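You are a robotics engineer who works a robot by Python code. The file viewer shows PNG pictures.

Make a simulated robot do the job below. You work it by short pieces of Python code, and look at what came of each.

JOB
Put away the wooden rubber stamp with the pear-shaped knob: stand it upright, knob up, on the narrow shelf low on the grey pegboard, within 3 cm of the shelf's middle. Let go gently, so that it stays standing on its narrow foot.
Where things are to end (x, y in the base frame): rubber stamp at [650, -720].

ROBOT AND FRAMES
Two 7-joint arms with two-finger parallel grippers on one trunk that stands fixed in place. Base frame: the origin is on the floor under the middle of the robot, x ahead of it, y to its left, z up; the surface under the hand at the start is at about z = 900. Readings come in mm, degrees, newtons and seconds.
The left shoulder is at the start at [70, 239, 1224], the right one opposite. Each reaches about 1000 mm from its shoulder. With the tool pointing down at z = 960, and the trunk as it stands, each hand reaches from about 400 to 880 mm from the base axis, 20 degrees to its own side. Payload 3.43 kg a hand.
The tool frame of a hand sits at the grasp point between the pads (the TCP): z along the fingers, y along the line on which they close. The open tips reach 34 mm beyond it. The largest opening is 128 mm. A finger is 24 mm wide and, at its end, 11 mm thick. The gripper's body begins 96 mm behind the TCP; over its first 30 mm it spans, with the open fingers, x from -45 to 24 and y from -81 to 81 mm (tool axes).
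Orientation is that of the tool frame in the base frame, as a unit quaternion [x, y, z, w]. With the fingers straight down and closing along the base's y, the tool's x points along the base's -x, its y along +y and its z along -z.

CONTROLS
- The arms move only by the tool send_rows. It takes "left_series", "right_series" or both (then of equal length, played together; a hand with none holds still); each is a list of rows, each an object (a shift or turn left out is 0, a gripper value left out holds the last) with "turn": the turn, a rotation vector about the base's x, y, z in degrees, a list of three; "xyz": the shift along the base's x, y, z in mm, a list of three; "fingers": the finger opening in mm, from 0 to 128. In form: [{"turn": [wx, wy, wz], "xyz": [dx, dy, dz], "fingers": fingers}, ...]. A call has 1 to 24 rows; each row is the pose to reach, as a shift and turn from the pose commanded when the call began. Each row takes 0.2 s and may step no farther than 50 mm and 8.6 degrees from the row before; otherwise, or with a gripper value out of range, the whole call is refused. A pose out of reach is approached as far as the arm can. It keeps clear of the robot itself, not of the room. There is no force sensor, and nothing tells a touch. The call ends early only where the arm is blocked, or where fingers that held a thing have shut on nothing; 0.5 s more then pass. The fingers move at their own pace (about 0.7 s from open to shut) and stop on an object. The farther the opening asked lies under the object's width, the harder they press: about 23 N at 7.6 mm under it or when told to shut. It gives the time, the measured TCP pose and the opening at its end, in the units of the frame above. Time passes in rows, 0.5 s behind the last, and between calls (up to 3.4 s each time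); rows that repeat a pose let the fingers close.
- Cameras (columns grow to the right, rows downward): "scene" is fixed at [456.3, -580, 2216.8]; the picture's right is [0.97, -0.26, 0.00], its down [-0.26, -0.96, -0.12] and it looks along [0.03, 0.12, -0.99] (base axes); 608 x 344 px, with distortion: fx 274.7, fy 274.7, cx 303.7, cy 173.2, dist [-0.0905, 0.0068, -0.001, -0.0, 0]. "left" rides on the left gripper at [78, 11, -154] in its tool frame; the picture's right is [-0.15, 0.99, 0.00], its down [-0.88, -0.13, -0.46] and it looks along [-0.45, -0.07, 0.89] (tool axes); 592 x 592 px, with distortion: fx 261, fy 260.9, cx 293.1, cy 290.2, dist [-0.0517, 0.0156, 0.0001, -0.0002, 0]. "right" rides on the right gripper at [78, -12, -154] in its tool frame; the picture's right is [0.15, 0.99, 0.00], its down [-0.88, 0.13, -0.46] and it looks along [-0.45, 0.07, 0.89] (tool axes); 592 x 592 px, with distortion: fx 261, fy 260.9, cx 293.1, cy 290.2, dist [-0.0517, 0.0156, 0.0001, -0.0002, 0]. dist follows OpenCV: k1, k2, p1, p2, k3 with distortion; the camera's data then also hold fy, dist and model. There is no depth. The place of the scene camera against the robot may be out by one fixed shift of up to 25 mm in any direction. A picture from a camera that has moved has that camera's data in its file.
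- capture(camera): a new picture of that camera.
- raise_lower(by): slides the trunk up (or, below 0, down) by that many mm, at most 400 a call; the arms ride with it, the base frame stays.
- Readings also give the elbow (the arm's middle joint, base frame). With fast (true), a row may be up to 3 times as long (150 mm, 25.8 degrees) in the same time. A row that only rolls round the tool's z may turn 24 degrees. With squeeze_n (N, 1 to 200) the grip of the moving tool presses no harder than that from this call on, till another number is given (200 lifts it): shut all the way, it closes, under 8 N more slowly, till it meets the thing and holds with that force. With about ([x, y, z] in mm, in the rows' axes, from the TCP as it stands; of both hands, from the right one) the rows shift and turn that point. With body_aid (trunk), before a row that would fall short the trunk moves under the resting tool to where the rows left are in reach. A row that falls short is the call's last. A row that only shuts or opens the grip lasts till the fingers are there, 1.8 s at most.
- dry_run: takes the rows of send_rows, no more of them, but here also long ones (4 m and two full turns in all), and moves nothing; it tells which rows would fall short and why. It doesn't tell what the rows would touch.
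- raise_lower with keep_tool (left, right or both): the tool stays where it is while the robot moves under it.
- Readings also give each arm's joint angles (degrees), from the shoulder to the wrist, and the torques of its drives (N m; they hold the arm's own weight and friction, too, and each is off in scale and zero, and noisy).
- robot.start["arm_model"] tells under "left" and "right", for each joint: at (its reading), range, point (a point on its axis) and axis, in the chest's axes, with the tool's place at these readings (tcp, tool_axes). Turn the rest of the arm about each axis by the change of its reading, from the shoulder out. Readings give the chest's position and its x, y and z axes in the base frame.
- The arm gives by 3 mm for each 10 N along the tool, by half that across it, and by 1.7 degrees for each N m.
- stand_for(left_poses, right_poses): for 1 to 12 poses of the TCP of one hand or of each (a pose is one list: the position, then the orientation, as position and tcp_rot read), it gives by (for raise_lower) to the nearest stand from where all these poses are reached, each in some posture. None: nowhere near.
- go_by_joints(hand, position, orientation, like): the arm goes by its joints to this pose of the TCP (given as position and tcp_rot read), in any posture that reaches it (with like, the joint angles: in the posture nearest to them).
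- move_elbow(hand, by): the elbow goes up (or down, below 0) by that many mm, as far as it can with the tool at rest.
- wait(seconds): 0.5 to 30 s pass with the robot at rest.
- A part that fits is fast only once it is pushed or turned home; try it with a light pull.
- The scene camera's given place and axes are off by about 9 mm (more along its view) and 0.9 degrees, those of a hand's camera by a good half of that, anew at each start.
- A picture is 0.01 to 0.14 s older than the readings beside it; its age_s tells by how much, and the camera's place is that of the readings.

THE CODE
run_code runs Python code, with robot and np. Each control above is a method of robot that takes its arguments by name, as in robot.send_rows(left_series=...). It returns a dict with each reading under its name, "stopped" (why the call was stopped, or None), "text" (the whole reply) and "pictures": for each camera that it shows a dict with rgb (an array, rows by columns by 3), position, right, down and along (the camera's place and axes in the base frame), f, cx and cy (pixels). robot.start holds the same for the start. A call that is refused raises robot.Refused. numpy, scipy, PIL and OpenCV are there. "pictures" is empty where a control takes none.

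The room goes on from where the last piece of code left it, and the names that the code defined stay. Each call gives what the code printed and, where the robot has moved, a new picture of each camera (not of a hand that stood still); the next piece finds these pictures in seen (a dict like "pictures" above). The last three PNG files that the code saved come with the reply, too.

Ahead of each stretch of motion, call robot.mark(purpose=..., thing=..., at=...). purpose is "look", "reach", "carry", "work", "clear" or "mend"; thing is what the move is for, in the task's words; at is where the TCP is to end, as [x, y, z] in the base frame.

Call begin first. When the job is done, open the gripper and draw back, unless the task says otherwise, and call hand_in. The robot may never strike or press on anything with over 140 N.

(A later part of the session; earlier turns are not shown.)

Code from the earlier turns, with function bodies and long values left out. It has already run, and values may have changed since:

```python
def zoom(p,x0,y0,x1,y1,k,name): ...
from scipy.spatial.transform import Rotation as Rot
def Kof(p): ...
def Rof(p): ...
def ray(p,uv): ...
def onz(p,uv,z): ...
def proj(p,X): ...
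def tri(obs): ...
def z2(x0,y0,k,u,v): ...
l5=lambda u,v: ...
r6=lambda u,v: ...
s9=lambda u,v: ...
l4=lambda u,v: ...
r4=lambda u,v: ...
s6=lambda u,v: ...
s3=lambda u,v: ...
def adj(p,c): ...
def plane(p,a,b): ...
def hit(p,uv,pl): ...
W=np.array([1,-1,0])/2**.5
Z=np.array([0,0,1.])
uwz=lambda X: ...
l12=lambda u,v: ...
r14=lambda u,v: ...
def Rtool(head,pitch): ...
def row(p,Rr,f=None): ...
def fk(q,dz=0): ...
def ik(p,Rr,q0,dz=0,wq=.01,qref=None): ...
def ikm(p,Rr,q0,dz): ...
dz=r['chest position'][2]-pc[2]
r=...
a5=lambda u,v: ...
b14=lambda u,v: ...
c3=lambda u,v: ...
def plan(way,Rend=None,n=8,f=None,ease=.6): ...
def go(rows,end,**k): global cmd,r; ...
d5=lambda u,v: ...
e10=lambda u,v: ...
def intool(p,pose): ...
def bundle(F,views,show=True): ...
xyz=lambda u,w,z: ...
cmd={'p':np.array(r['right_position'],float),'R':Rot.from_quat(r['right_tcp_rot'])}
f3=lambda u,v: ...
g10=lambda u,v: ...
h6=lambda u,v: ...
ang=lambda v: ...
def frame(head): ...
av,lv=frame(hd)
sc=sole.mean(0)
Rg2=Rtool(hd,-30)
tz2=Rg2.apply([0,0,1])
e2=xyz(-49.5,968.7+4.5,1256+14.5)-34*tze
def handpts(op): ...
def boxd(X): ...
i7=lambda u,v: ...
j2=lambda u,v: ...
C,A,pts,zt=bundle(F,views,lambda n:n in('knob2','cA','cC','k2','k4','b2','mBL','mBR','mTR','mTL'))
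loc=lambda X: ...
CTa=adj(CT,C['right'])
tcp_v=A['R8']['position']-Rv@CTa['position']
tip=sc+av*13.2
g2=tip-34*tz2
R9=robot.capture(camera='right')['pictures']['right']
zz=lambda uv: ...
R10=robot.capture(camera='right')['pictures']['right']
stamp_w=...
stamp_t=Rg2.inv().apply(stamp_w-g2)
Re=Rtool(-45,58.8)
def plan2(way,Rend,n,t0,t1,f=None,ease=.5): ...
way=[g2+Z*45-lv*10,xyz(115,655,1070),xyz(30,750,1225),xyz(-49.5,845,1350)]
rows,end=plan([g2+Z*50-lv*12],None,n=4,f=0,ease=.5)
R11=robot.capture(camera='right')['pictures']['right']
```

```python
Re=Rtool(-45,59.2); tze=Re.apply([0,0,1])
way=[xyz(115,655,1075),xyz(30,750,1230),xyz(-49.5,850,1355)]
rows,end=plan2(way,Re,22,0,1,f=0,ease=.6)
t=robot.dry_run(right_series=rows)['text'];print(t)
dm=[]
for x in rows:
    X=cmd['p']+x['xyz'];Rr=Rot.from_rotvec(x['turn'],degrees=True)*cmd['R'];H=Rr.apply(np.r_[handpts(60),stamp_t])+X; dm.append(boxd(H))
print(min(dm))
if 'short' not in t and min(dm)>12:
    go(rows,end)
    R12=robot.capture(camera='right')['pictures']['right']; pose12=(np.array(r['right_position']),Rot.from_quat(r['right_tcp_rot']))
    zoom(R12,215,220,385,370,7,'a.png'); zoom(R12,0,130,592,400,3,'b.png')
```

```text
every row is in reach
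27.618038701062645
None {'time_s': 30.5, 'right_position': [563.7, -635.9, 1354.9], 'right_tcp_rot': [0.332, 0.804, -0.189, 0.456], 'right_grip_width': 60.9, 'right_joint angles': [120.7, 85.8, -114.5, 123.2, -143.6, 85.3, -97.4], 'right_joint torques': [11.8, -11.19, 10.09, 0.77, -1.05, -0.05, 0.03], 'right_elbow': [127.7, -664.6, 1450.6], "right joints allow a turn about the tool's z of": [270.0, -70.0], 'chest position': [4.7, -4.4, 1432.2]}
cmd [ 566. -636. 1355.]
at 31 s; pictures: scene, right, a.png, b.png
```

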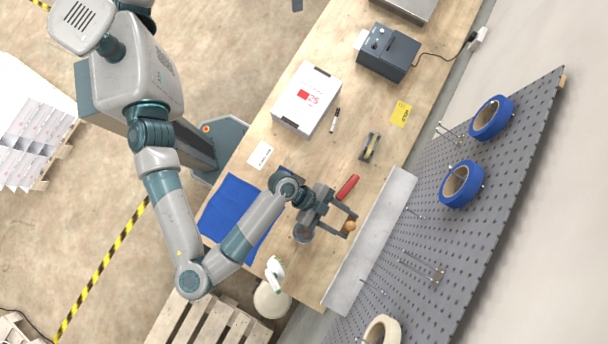

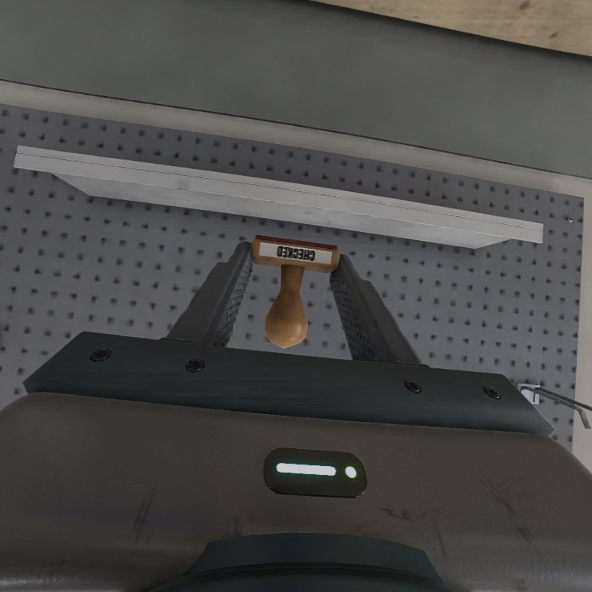

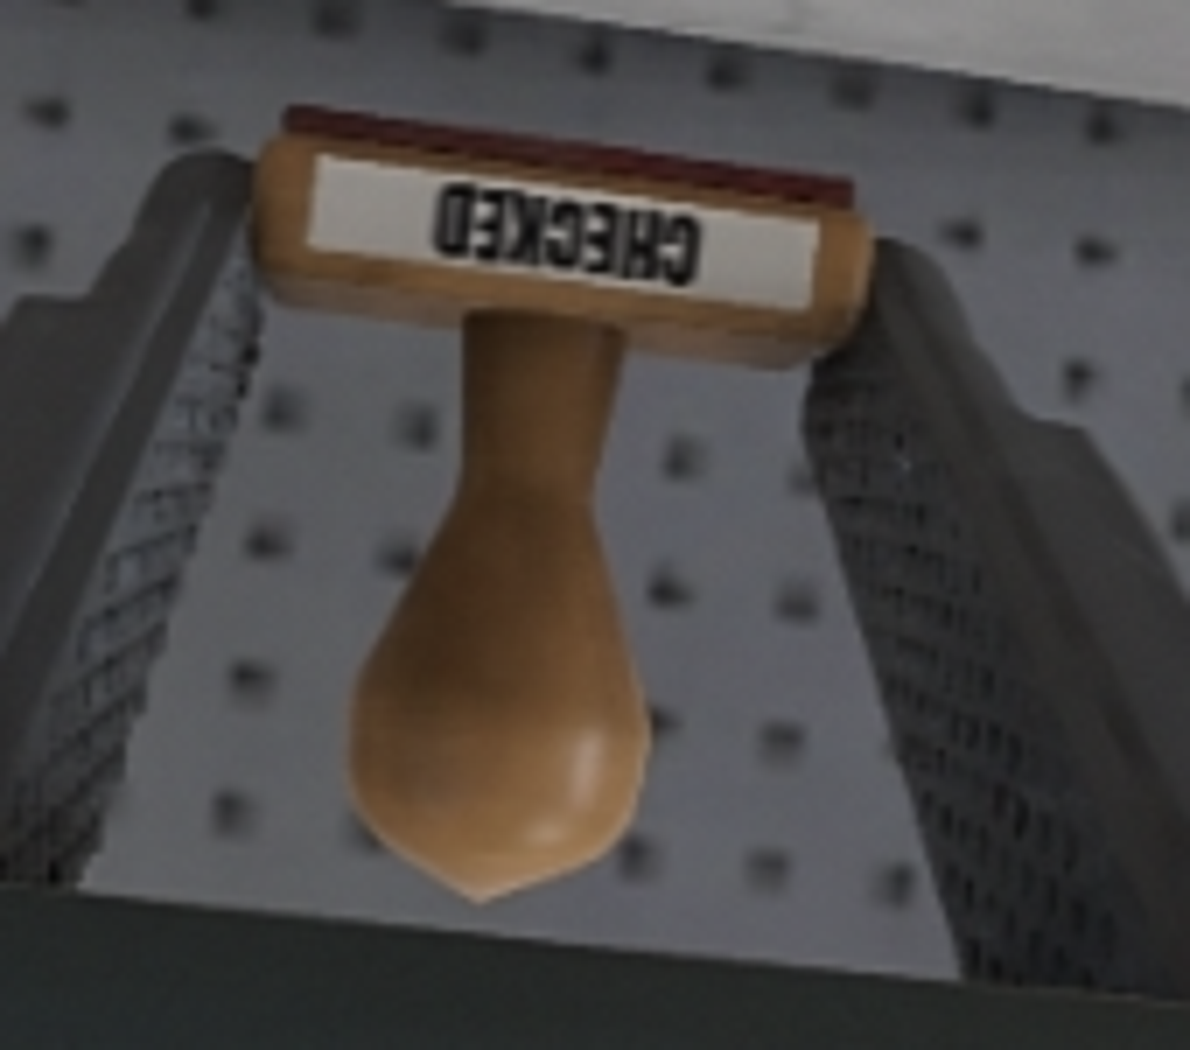

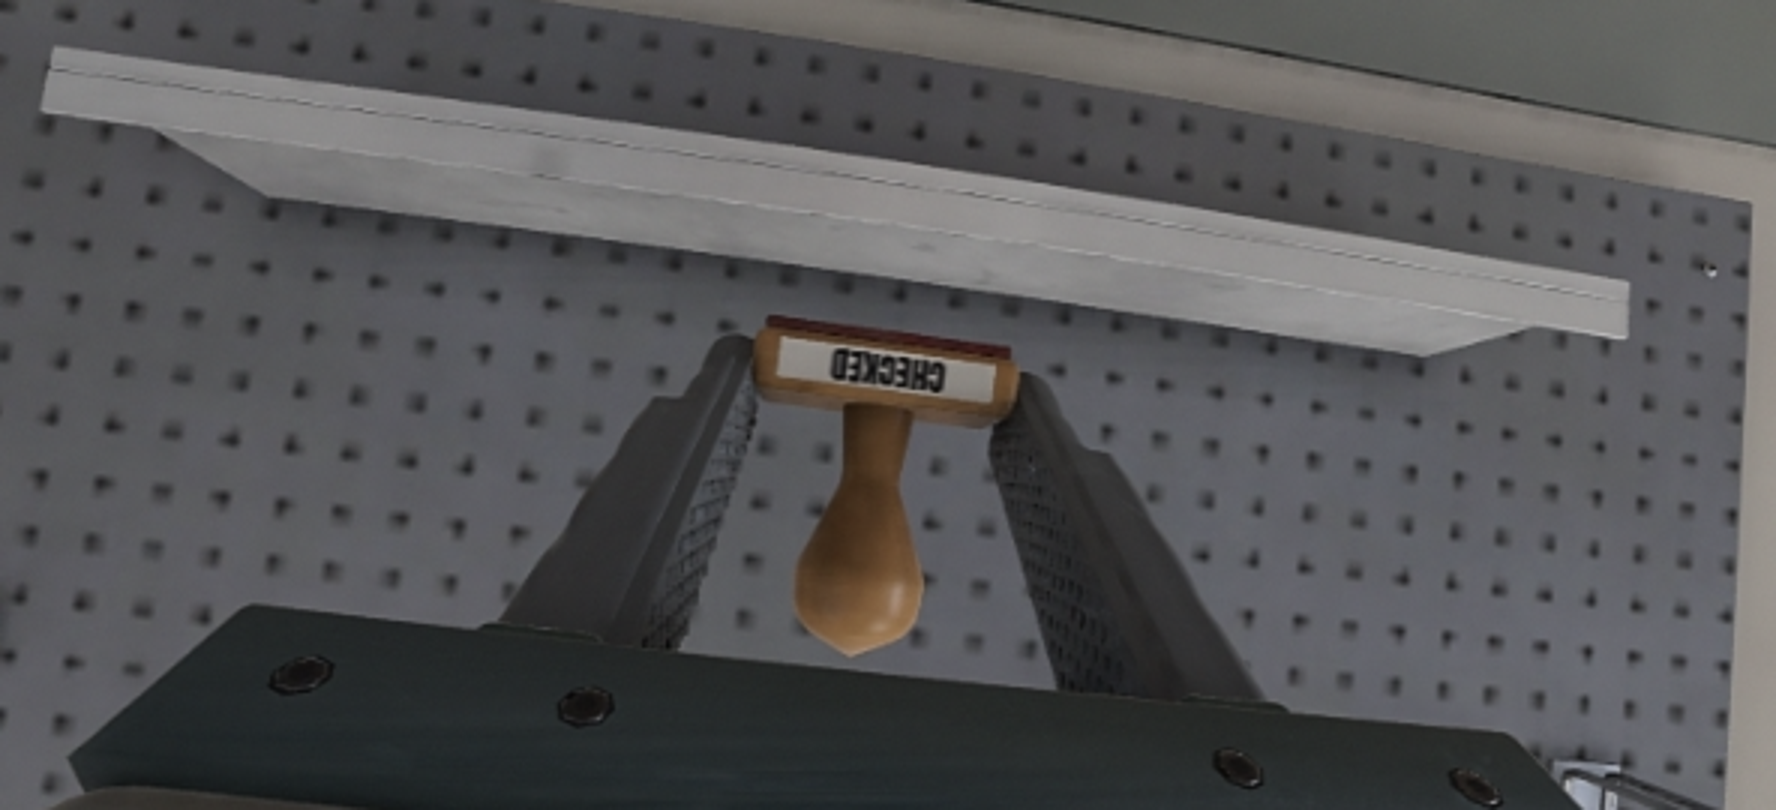

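```python
k3_=lambda u,v:z2(0,130,3,u,v)
A12=adj(R12,C['right'])
for n,a_,b_ in [('lipR',(40,112),(62,920)),('lipL',(1628,340),(508,88)),('backR',(270,196),(214,1002)),('backL',(1423,357),(649,168))]:
    X,er=tri([(A12,k3_(*a_)),(A['S'],s6(*b_))]);print(n,uwz(X),er)
for wf in (919,922):
    print(wf,[uwz(hit(A12,k3_(*uv),(W*wf,W))) for uv in [(53,45),(49,68),(40,112),(1630,281),(1629,302),(1628,340)]])
print([uwz(hit(A12,k3_(*uv),(W*1021,W))) for uv in [(270,196),(1423,357)]])
def tcp_of(Av):
    Rv=Rof(Av)@np.linalg.inv(Rof(CTa)); return Av['position']-Rv@CTa['position'],Rot.from_matrix(Rv)
tp,tr=tcp_of(A12); print(uwz(tp),(tr*Re.inv()).as_rotvec(degrees=True))
sole_t=Rg2.inv().apply(sc*[1,1,0]+Z*(zt+14.8)+av*.3-g2); print(sole_t,uwz(Re.apply(sole_t)))
print(np.round(proj(CTa,Rg2.inv().apply(sc*[1,1,0]+Z*(zt+1)+av*15.3-g2)),1),i7(540,332))
```

```text
lipR [-316.   922.9 1273.9] [0.7 0.7]
lipL [ 215.1  922.4 1272.5] [0.9 0.9]
backR [-318.5 1023.4 1257.5] [0.5 0.5]
backL [ 218.4 1022.2 1257. ] [2.5 2.5]
919 [array([-313. ,  919. , 1253.9]), array([-312.9,  919. , 1261.2]), array([-312.9,  919. , 1275.2]), array([ 209.6,  919. , 1252.9]), array([ 209.6,  919. , 1260.5]), array([ 209.9,  919. , 1274.1])]
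922 [array([-316.2,  922. , 1252.4]), array([-316. ,  922. , 1259.8]), array([-316.1,  922. , 1274. ]), array([ 213. ,  922. , 1251.4]), array([ 213. ,  922. , 1259.1]), array([ 213.3,  922. , 1272.9])]
[array([-317.4, 1021. , 1258.2]), array([ 214.2, 1021. , 1257.8])]
[ -51.3  847.9 1354.9] [ 0.1  0.1 -0. ]
[14.  -0.  35.6] [ -0.   23.4 -30.2]
[[291.1 266.8]] (291.7142857142857, 267.0)
at 31 s; pictures: none, as the robot has not moved
```

```python
cmd['p']=tp.copy()
e2=xyz(-50.5,947.6,1289)
robot.mark(purpose='carry',thing='wooden rubber stamp to the middle of the narrow shelf',at=e2.tolist())
rows,end=plan([xyz(-50.7,915,1333),xyz(-50.5,941,1317),e2+Z*15],None,n=8,f=0,ease=.7)
t=robot.dry_run(right_series=rows)['text'];print(t,[uwz(cmd['p']+x['xyz']) for x in rows])
if 'short' not in t:
    go(rows,end)
    R13=robot.capture(camera='right')['pictures']['right']; pose13=(np.array(r['right_position']),Rot.from_quat(r['right_tcp_rot']))
    print(uwz(tcp_of(adj(R13,C['right']))[0]),uwz(pose13[0]))
    zoom(R13,205,180,395,370,6,'a.png'); zoom(R13,0,130,592,400,3,'b.png')
```

```text
every row is in reach [array([ -51.2,  855.8, 1353.5]), array([ -51.1,  869.1, 1350.3]), array([ -51. ,  885.7, 1345. ]), array([ -50.8,  903.5, 1338. ]), array([ -50.6,  921. , 1330.3]), array([ -50.5,  936.4, 1321.3]), array([ -50.5,  944.5, 1311.6]), array([ -50.5,  947.6, 1304. ])]
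None {'time_s': 32.7, 'right_position': [636.3, -703.1, 1304.4], 'right_tcp_rot': [0.333, 0.803, -0.187, 0.457], 'right_grip_width': 60.9, 'right_joint angles': [116.6, 80.3, -121.7, 104.9, -146.8, 68.0, -95.6], 'right_joint torques': [14.65, -9.98, 10.68, 0.51, -0.97, 0.02, 0.01], 'right_elbow': [166.5, -657.1, 1462.4], "right joints allow a turn about the tool's z of": [270.0, -80.0], 'chest position': [5.1, -4.5, 1432.7]}
cmd [ 634.3 -705.8 1304. ]
[ -48.4  946.1 1305.2] [ -47.2  947.1 1304.4]
at 33 s; pictures: scene, right, a.png, b.png
```

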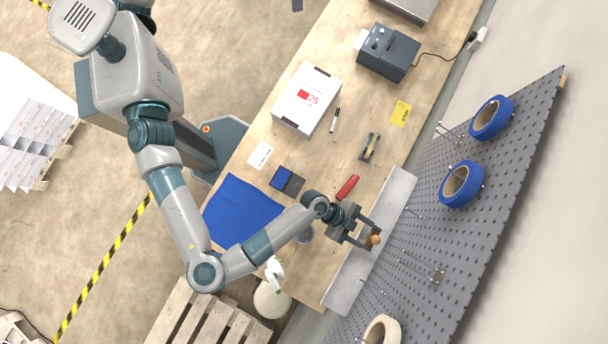

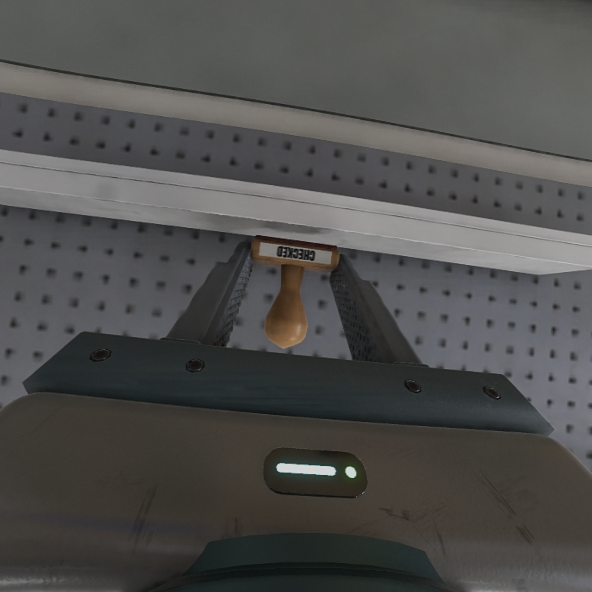

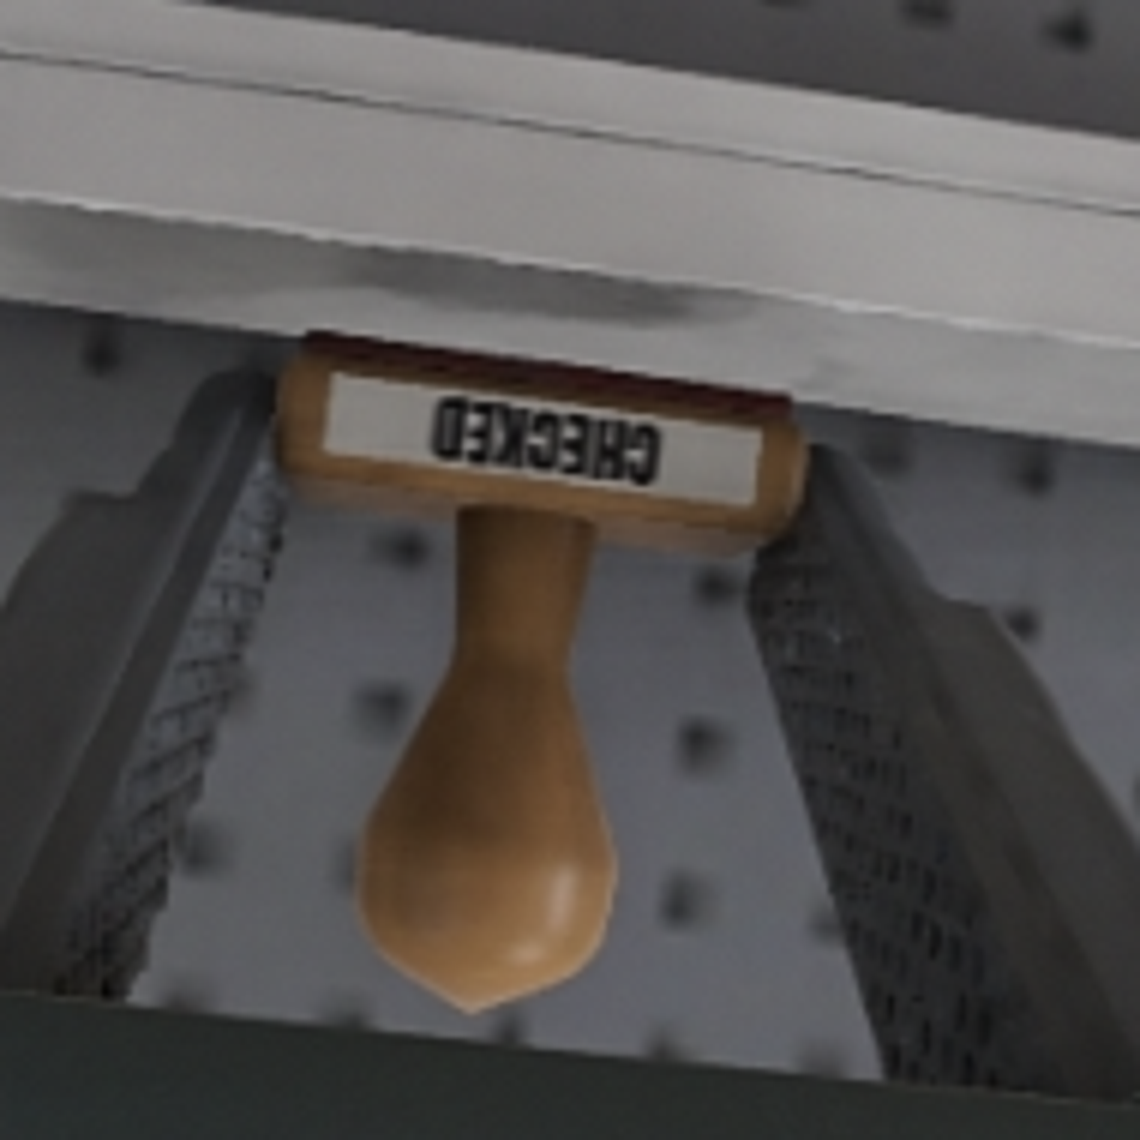

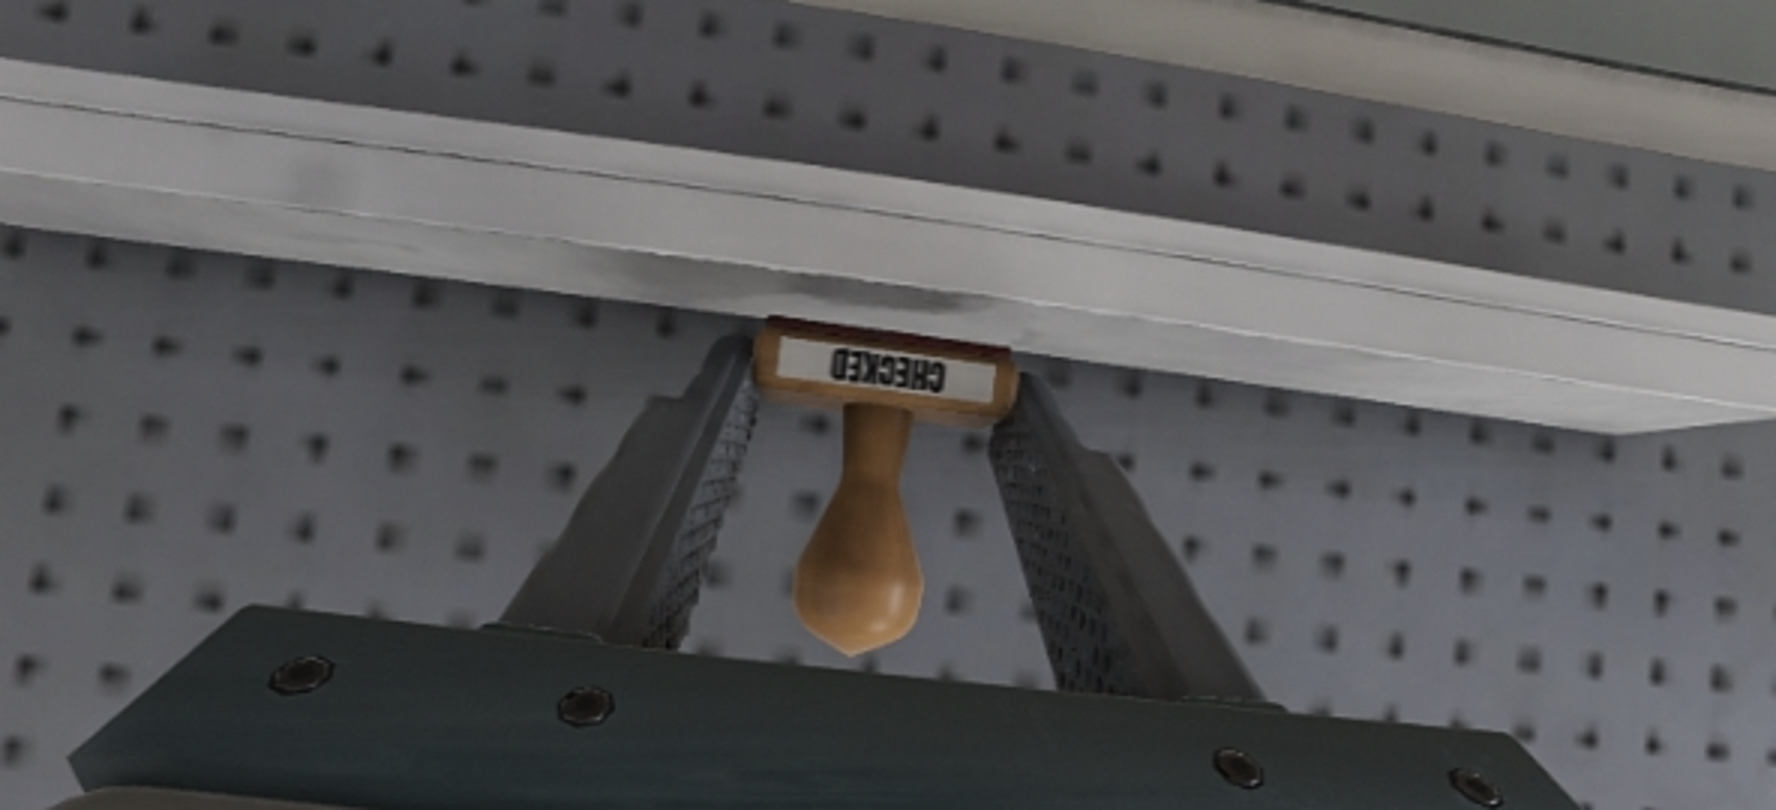

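```python
A13=adj(R13,C['right']); m6=lambda u,v:z2(205,180,6,u,v)
X,er=tri([(A12,k3_(1423,357)),(A13,k3_(1620,435))]);print('backL',uwz(X),er)
X,er=tri([(A12,k3_(546,161)),(A13,k3_(322,182))]);print('smudge',uwz(X),er)
for wf in (919,922,925): print('seam',wf,[uwz(hit(A13,uv,(W*wf,W))) for uv in [k3_(0,96),m6(0,52),m6(570,130),m6(1139,213),k3_(1775,350)]])
for wb in (1019,1022,1025): print('back',wb,[uwz(hit(A13,uv,(W*wb,W))) for uv in [k3_(0,222),m6(0,300),m6(280,337),m6(1139,447),k3_(1620,435)]])
tp,tr=tcp_of(A13); so=tp+tr.apply(sole_t); print('sole',uwz(so),[uwz(hit(A13,m6(*uv),(W*(so@W-13),W))) for uv in [(307,329),(791,396)]])
print('holes',[uwz(hit(A13,k3_(*uv),(W*1022,W))) for uv in [(141,21),(1740,262)]],[uwz(hit(A12,k3_(*uv),(W*1022,W))) for uv in [(67,13),(1666,260)]])
```

```text
backL [ 209.9 1016.  1259.9] [0.5 0.5]
smudge [-165.3  931.8 1264.7] [0.6 0.6]
seam 919 [array([-214.5,  919. , 1261.7]), array([-104.2,  919. , 1261.8]), array([ -51.2,  919. , 1261.9]), array([   4.4,  919. , 1261.8]), array([ 136.2,  919. , 1262.1])]
seam 922 [array([-217.7,  922. , 1260.5]), array([-105.2,  922. , 1260.6]), array([ -51.1,  922. , 1260.7]), array([   5.7,  922. , 1260.6]), array([ 140.3,  922. , 1260.8])]
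seam 925 [array([-221. ,  925. , 1259.3]), array([-106.1,  925. , 1259.4]), array([ -50.9,  925. , 1259.4]), array([   7.1,  925. , 1259.3]), array([ 144.4,  925. , 1259.6])]
back 1019 [array([-317. , 1019. , 1259.2]), array([-130.5, 1019. , 1259.9]), array([ -87. , 1019. , 1260.1]), array([  52.2, 1019. , 1259.4]), array([ 213. , 1019. , 1259.6])]
back 1022 [array([-320.2, 1022. , 1258.5]), array([-131.4, 1022. , 1259.1]), array([ -87.4, 1022. , 1259.4]), array([  53.5, 1022. , 1258.7]), array([ 216.4, 1022. , 1258.8])]
back 1025 [array([-323.4, 1025. , 1257.7]), array([-132.2, 1025. , 1258.4]), array([ -87.7, 1025. , 1258.7]), array([  54.9, 1025. , 1257.9]), array([ 219.7, 1025. , 1258.1])]
sole [ -48.4  969.6 1275. ] [array([ -76.8,  956.6, 1274.3]), array([ -19.6,  956.6, 1274.7])]
holes [array([-290.3, 1022. , 1189.1]), array([ 261.6, 1022. , 1189.1])] [array([-417.5, 1022. , 1188.5]), array([ 345.7, 1022. , 1188.3])]
at 33 s; pictures: none, as the robot has not moved
```

```python
cmd['p']=tp.copy()
rows=[{'xyz':[0,0,-d],'fingers':0} for d in (4,8,11,13,14.4,15.4)]
go(rows,{'p':tp-Z*15.4,'R':cmd['R']})
R14=robot.capture(camera='right')['pictures']['right']; A14=adj(R14,C['right']); print(uwz(tcp_of(A14)[0]))
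zoom(R14,205,180,395,370,6,'a.png')
```

```text
None {'time_s': 34.3, 'right_position': [636.2, -702.9, 1289.2], 'right_tcp_rot': [0.334, 0.803, -0.188, 0.457], 'right_grip_width': 60.9, 'right_joint angles': [114.8, 80.1, -122.0, 104.6, -148.2, 67.1, -93.7], 'right_joint torques': [14.5, -9.7, 10.29, 0.17, -1.15, -0.11, 0.03], 'right_elbow': [168.4, -659.4, 1459.3], "right joints allow a turn about the tool's z of": [270.0, -80.0], 'chest position': [5.8, -4.2, 1432.2]}
cmd [ 634.8 -703.3 1289.8]
[ -47.9  947.2 1289.9]
at 34 s; pictures: scene, right, a.png
```

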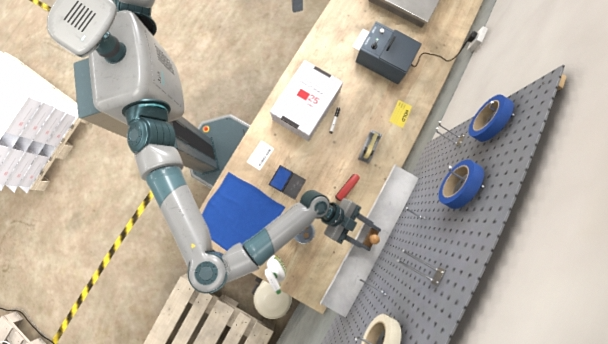

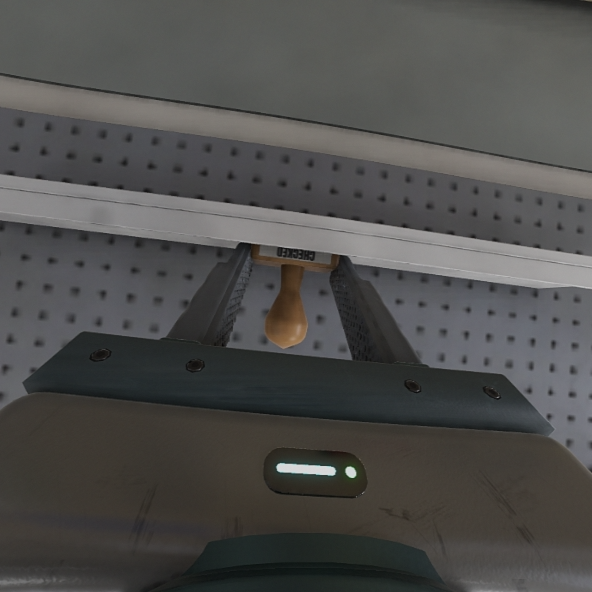

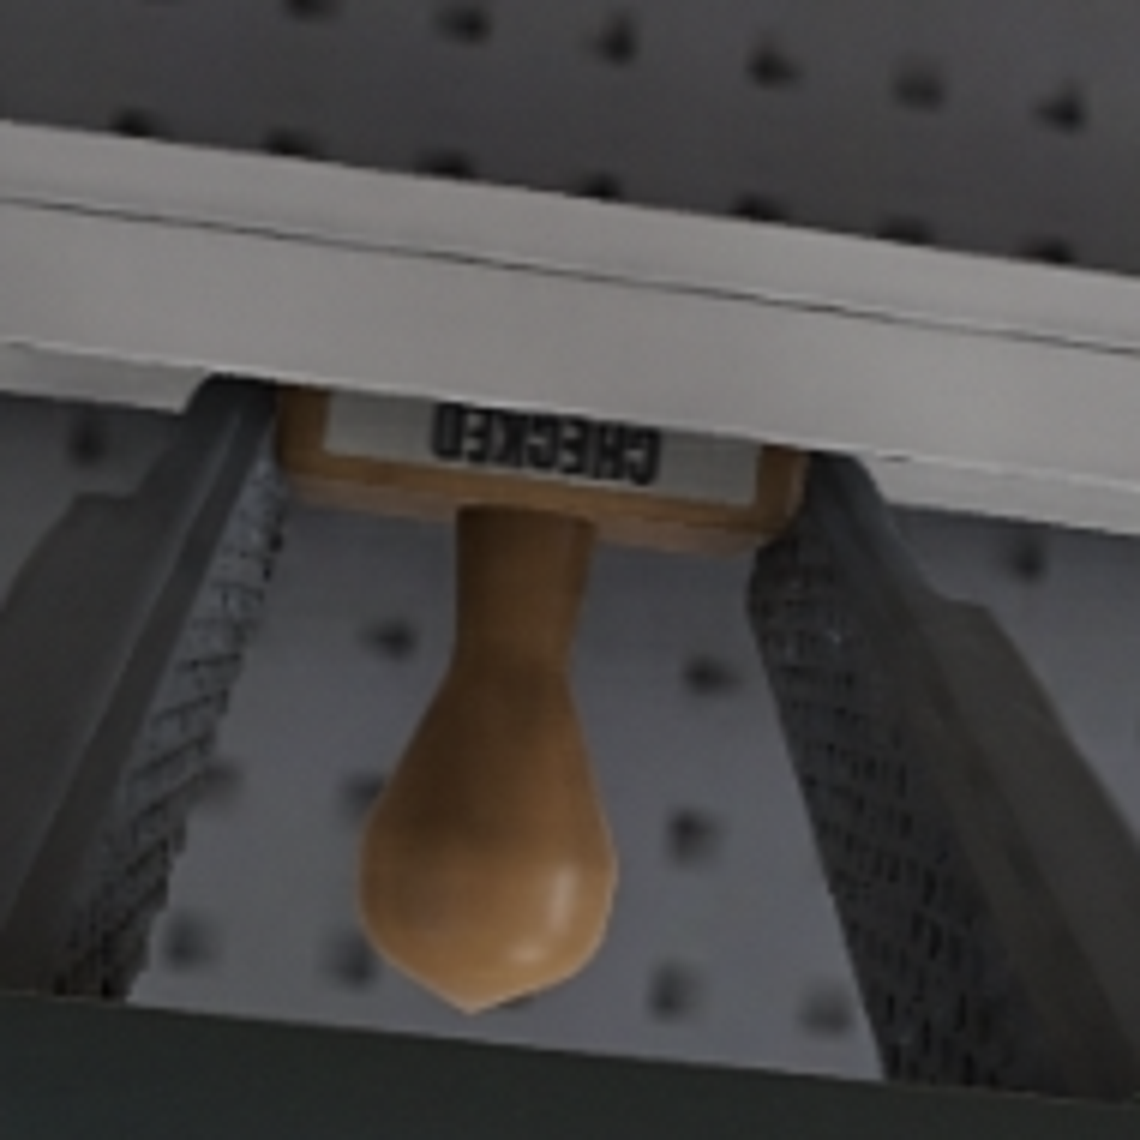

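```python
for wf in (919,922,925): print('seam',wf,[uwz(hit(A14,uv,(W*wf,W))) for uv in [m6(0,199),m6(570,274),m6(1139,352)]])
for wb in (1019,1022,1025): print('back',wb,[uwz(hit(A14,uv,(W*wb,W))) for uv in [m6(0,391),m6(180,413),m6(900,507),m6(1139,536)]])
tp,tr=tcp_of(A14); print('sole',uwz(tp+tr.apply(sole_t)))
q=np.array(r['right_joint angles']); Jz=[]
for i in range(7):
    d=np.zeros(7);d[i]=.1; a,b,_=fk(q+d,dz);a0,b0,_=fk(q,dz); Jz.append(-((a+b.apply(sole_t))-(a0+b0.apply(sole_t)))[2]/np.radians(.1)/1000)
print('torque change per N of support',np.round(Jz,2).tolist())
```

```text
seam 919 [array([-101.4,  919. , 1260.7]), array([ -49.2,  919. , 1260.7]), array([   5.6,  919. , 1260.5])]
seam 922 [array([-102.3,  922. , 1259.7]), array([ -49.1,  922. , 1259.8]), array([   6.9,  922. , 1259.6])]
seam 925 [array([-103.2,  925. , 1258.8]), array([ -48.9,  925. , 1258.8]), array([   8.3,  925. , 1258.6])]
back 1019 [array([-127.7, 1019. , 1259. ]), array([-100.1, 1019. , 1259. ]), array([  13.7, 1019. , 1259.4]), array([  53.5, 1019. , 1259. ])]
back 1022 [array([-128.6, 1022. , 1258.4]), array([-100.6, 1022. , 1258.4]), array([  14.5, 1022. , 1258.8]), array([  54.9, 1022. , 1258.4])]
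back 1025 [array([-129.4, 1025. , 1257.9]), array([-101.1, 1025. , 1257.8]), array([  15.4, 1025. , 1258.2]), array([  56.3, 1025. , 1257.8])]
sole [ -47.9  970.7 1259.8]
torque change per N of support [-0.58, 0.2, -0.5, 0.05, 0.21, 0.02, -0.0]
at 34 s; pictures: none, as the robot has not moved
```

```python
go([{'xyz':[0,0,-d],'fingers':0} for d in (.8,1.5)],{'p':cmd['p']-Z*1.5,'R':cmd['R']})
R15=robot.capture(camera='right')['pictures']['right']; A15=adj(R15,C['right']); print(uwz(tcp_of(A15)[0]))
zoom(R15,205,180,395,370,6,'a.png')
```

```text
None {'time_s': 34.7, 'right_position': [636.1, -702.9, 1289.2], 'right_tcp_rot': [0.333, 0.803, -0.187, 0.457], 'right_grip_width': 60.9, 'right_joint angles': [114.8, 80.1, -122.0, 104.6, -148.2, 67.0, -93.6], 'right_joint torques': [14.38, -8.95, 10.22, 0.8, -1.14, -0.11, 0.01], 'right_elbow': [168.4, -659.4, 1459.3], "right joints allow a turn about the tool's z of": [270.0, -80.0], 'chest position': [5.6, -4.2, 1432.3]}
cmd [ 634.8 -703.3 1288.3]
[ -48.   947.1 1289.9]
at 35 s; pictures: scene, a.png
```

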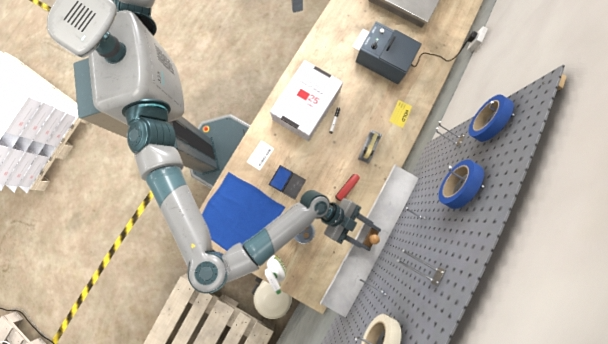

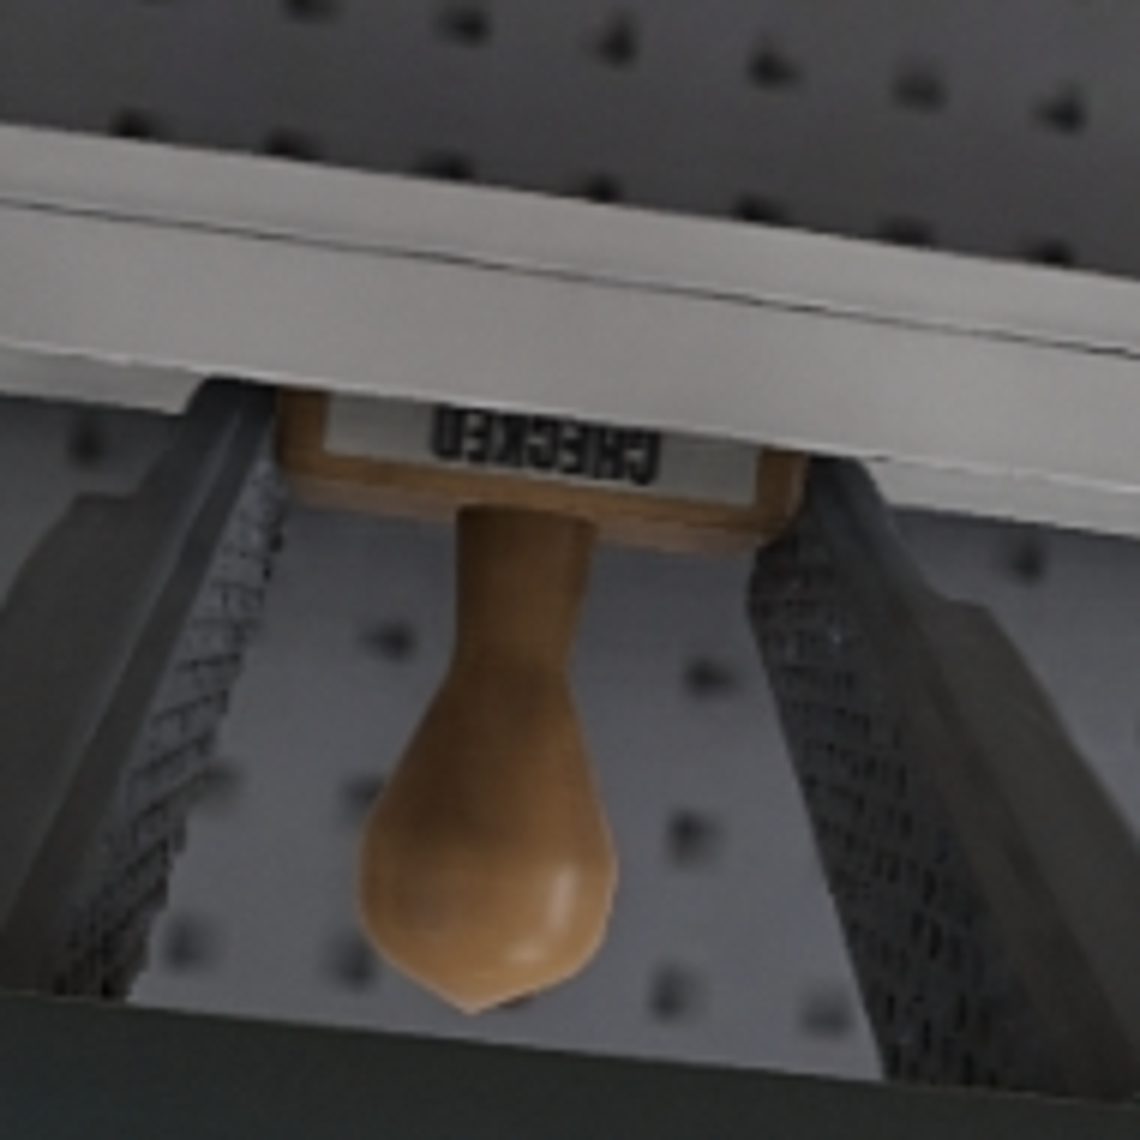

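```python
R16=robot.capture(camera='right')['pictures']['right']; A16=adj(R16,C['right']); print(uwz(tcp_of(A16)[0]))
def seamrow(p):
    im=p['rgb'].astype(float).mean(2); out=[]
    for c in range(210,390):
        r0=int(round(212.9+(c-205)*.134)); v=im[r0-4:r0+7,c]; wv=np.clip(np.median(v)-v-4,0,None); out.append(r0-4+(wv*np.arange(11)).sum()/wv.sum())
    return np.mean(out)
print([round(seamrow(p),2) for p in (R14,R15,R16)])
zoom(R16,205,180,395,370,6,'a.png')
```

```text
[ -48.   947.1 1289.9]
[np.float64(225.26), np.float64(225.69), np.float64(225.69)]
at 35 s; pictures: a.png
```

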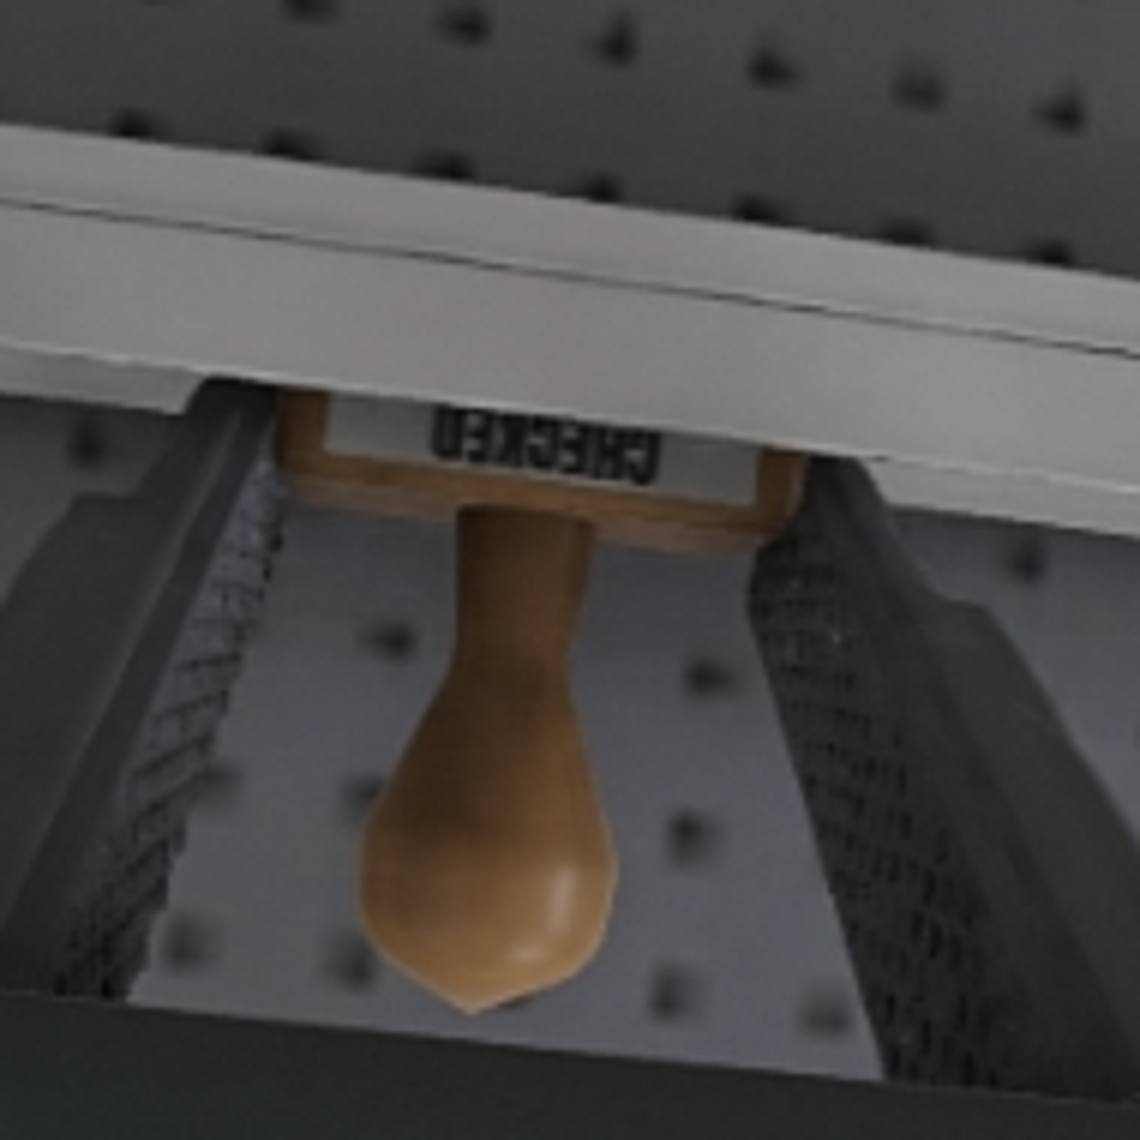

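```python
r=robot.wait(seconds=.5); print(r['time_s'],r['right_position'],r['right_joint torques'],r['right_joint angles'])
R16=robot.capture(camera='right')['pictures']['right']; print(seamrow(R16)); zoom(R16,205,180,395,370,6,'a.png')
```

```text
35.2 [637.0, -702.3, 1287.5] [14.99, -8.74, 10.38, 0.58, -1.06, 0.0, -0.01] [114.7, 80.1, -122.0, 104.7, -148.3, 67.0, -93.5]
227.5774988970122
at 35 s; pictures: scene, a.png
```

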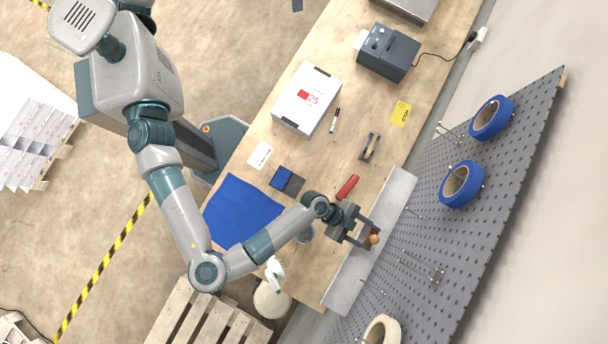

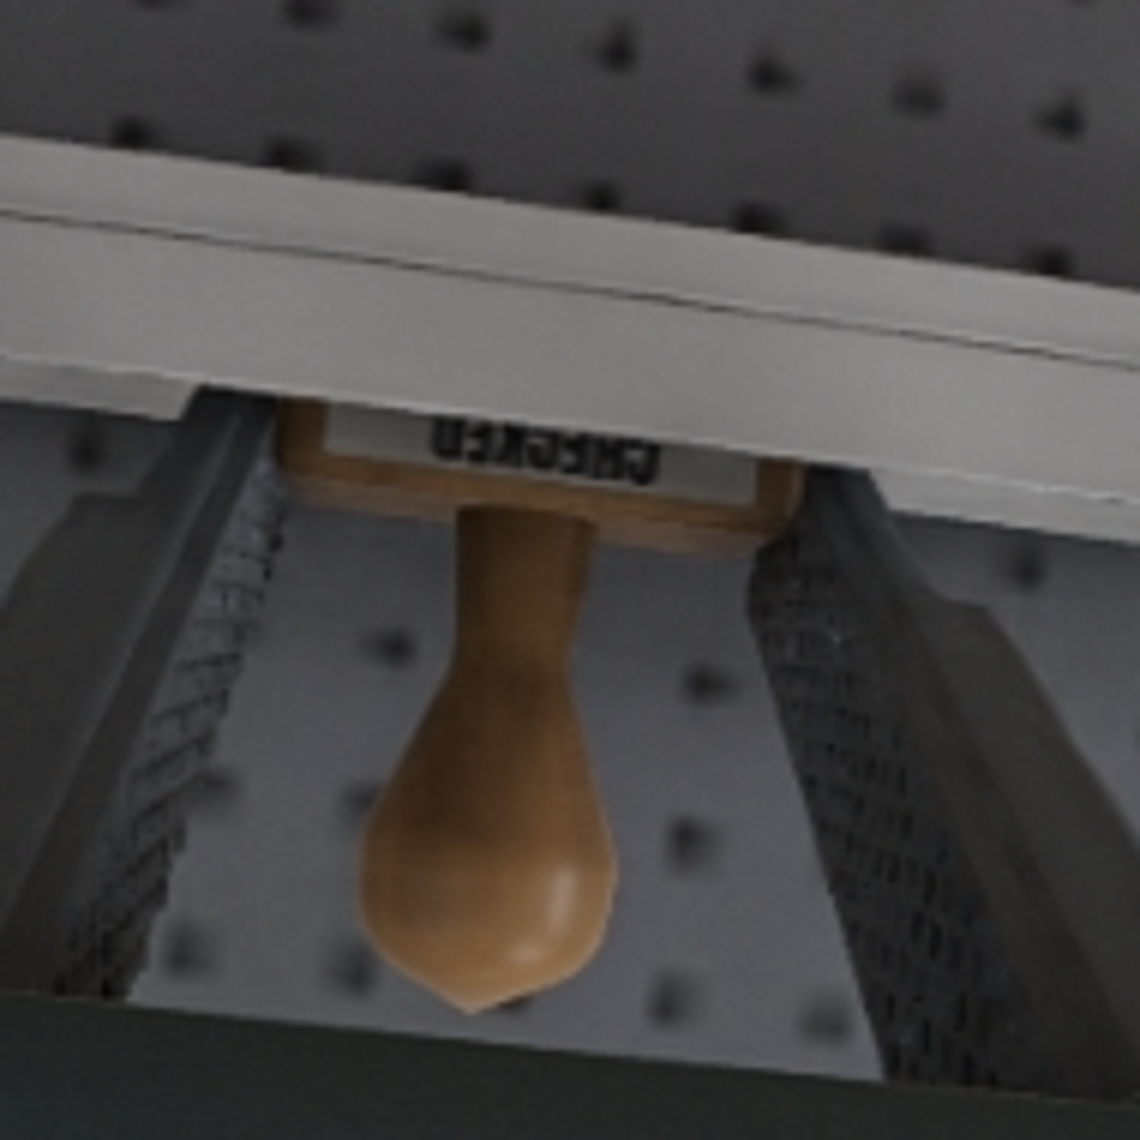

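```python
go([{'xyz':[0,0,-d],'fingers':0} for d in (1.0,1.7,2.0)],{'p':cmd['p']-Z*2,'R':cmd['R']})
R17=robot.capture(camera='right')['pictures']['right']
def seamrow(p,off=3):
    im=p['rgb'].astype(float).mean(2); out=[]
    for c in range(210,390):
        r0=int(round(212.9+off+(c-205)*.134)); v=im[r0-5:r0+6,c]; wv=np.clip(np.median(v)-v-4,0,None); out.append(r0-5+(wv*np.arange(11)).sum()/wv.sum())
    return np.mean(out)
print(seamrow(R16),seamrow(R17)); zoom(R17,205,180,395,370,6,'a.png')
```

```text
None {'time_s': 36.1, 'right_position': [636.6, -702.4, 1287.3], 'right_tcp_rot': [0.332, 0.802, -0.191, 0.458], 'right_grip_width': 60.9, 'right_joint angles': [114.4, 80.0, -122.1, 104.6, -148.7, 66.9, -93.3], 'right_joint torques': [11.86, -9.04, 8.12, 0.63, -0.11, -0.28, 0.13], 'right_elbow': [167.2, -654.4, 1460.0], "right joints allow a turn about the tool's z of": [270.0, -80.0], 'chest position': [4.0, -3.2, 1433.4]}
cmd [ 634.8 -703.3 1286.3]
227.55979688050462 228.16972348499834
at 36 s; pictures: scene, a.png
```

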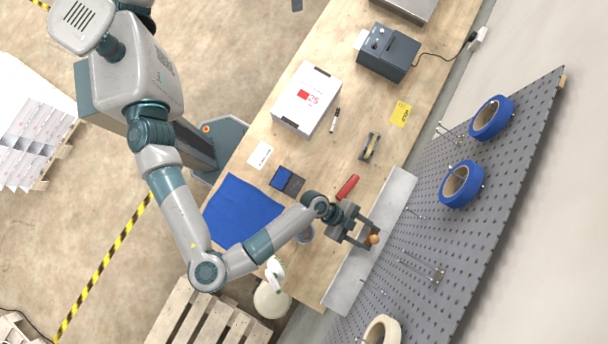

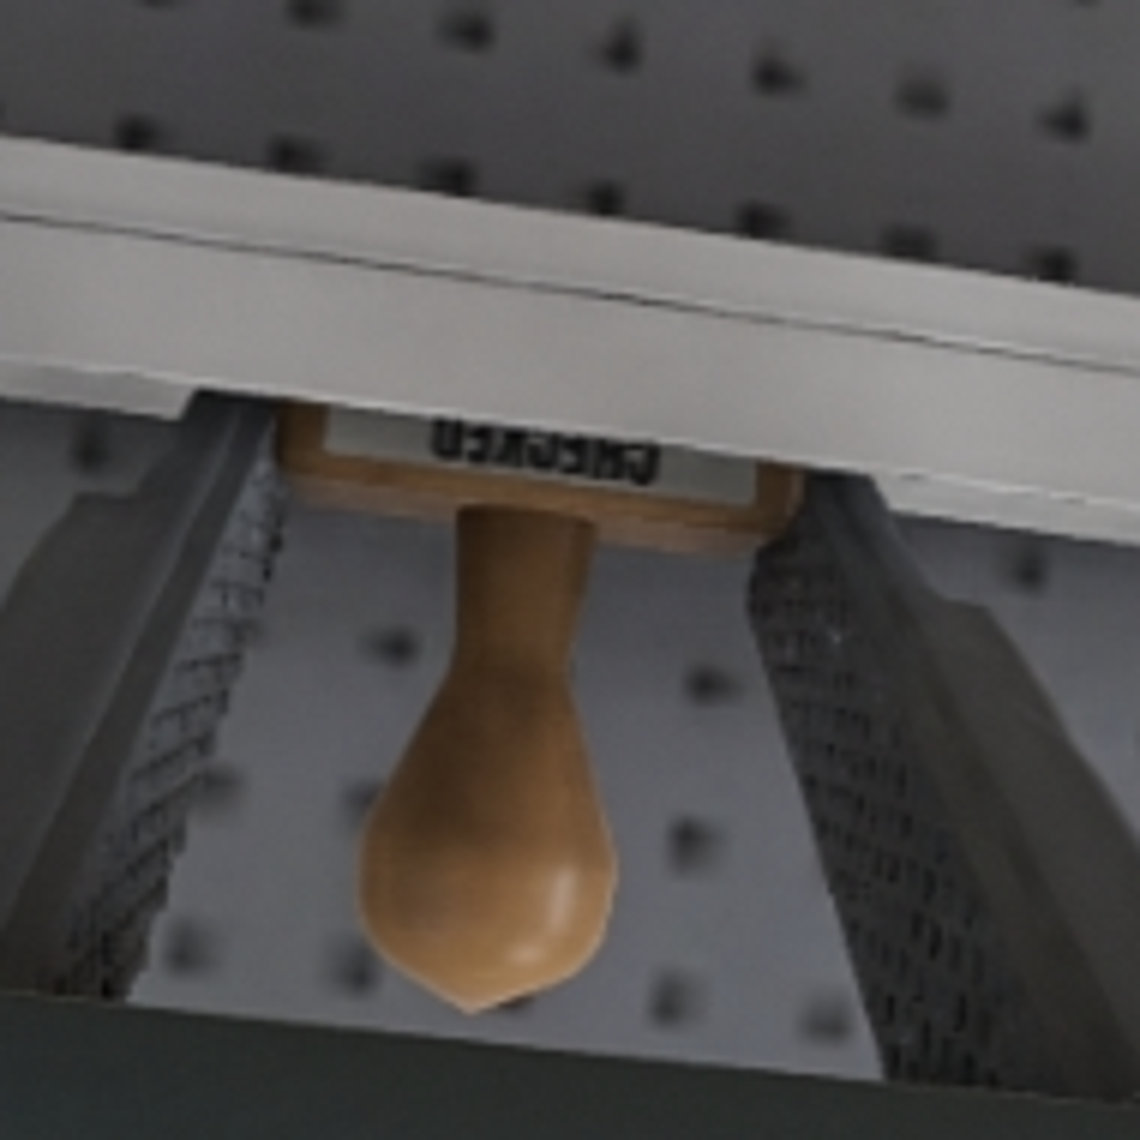

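```python
out=cmd['p']-W*125+Z*100
robot.mark(purpose='clear',thing='wooden rubber stamp standing on the narrow shelf',at=out.tolist())
go([{'fingers':65},{'fingers':88}],cmd)
R18=robot.capture(camera='right')['pictures']['right']; zoom(R18,205,180,395,370,5,'a.png')
rows,end=plan([cmd['p']-W*35+Z*38,out],None,n=7,f=88,ease=.7)
t=robot.dry_run(right_series=rows)['text'];print(t)
if r['right_grip_width']>80 and 'short' not in t:
    go(rows,end)
    R19=robot.capture(camera='right')['pictures']['right']; S4=robot.capture(camera='scene')['pictures']['scene']
    zoom(R19,215,130,385,290,6,'b.png'); zoom(S4,310,150,460,344,6,'c.png')
```

```text
None {'time_s': 37.0, 'right_position': [636.3, -701.6, 1286.0], 'right_tcp_rot': [0.334, 0.802, -0.19, 0.457], 'right_grip_width': 88.0, 'right_joint angles': [114.3, 80.0, -122.1, 104.6, -148.6, 66.9, -93.2], 'right_joint torques': [13.64, -8.6, 9.37, 0.07, -0.72, 0.28, 0.04], 'right_elbow': [171.4, -655.4, 1460.6], "right joints allow a turn about the tool's z of": [270.0, -80.0], 'chest position': [4.9, -2.9, 1433.4]}
cmd [ 634.8 -703.3 1286.3]
every row is in reach
None {'time_s': 38.9, 'right_position': [546.4, -615.1, 1384.7], 'right_tcp_rot': [0.333, 0.803, -0.189, 0.457], 'right_grip_width': 88.5, 'right_joint angles': [123.4, 85.7, -111.8, 127.2, -140.5, 91.1, -98.2], 'right_joint torques': [10.69, -11.53, 9.25, 0.24, -0.94, -0.02, 0.04], 'right_elbow': [131.5, -663.6, 1458.5], "right joints allow a turn about the tool's z of": [270.0, -70.0], 'chest position': [4.6, -3.2, 1433.5]}
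cmd [ 546.4 -614.9 1386.3]
at 39 s; pictures: scene, right, a.png, b.png, c.png
```

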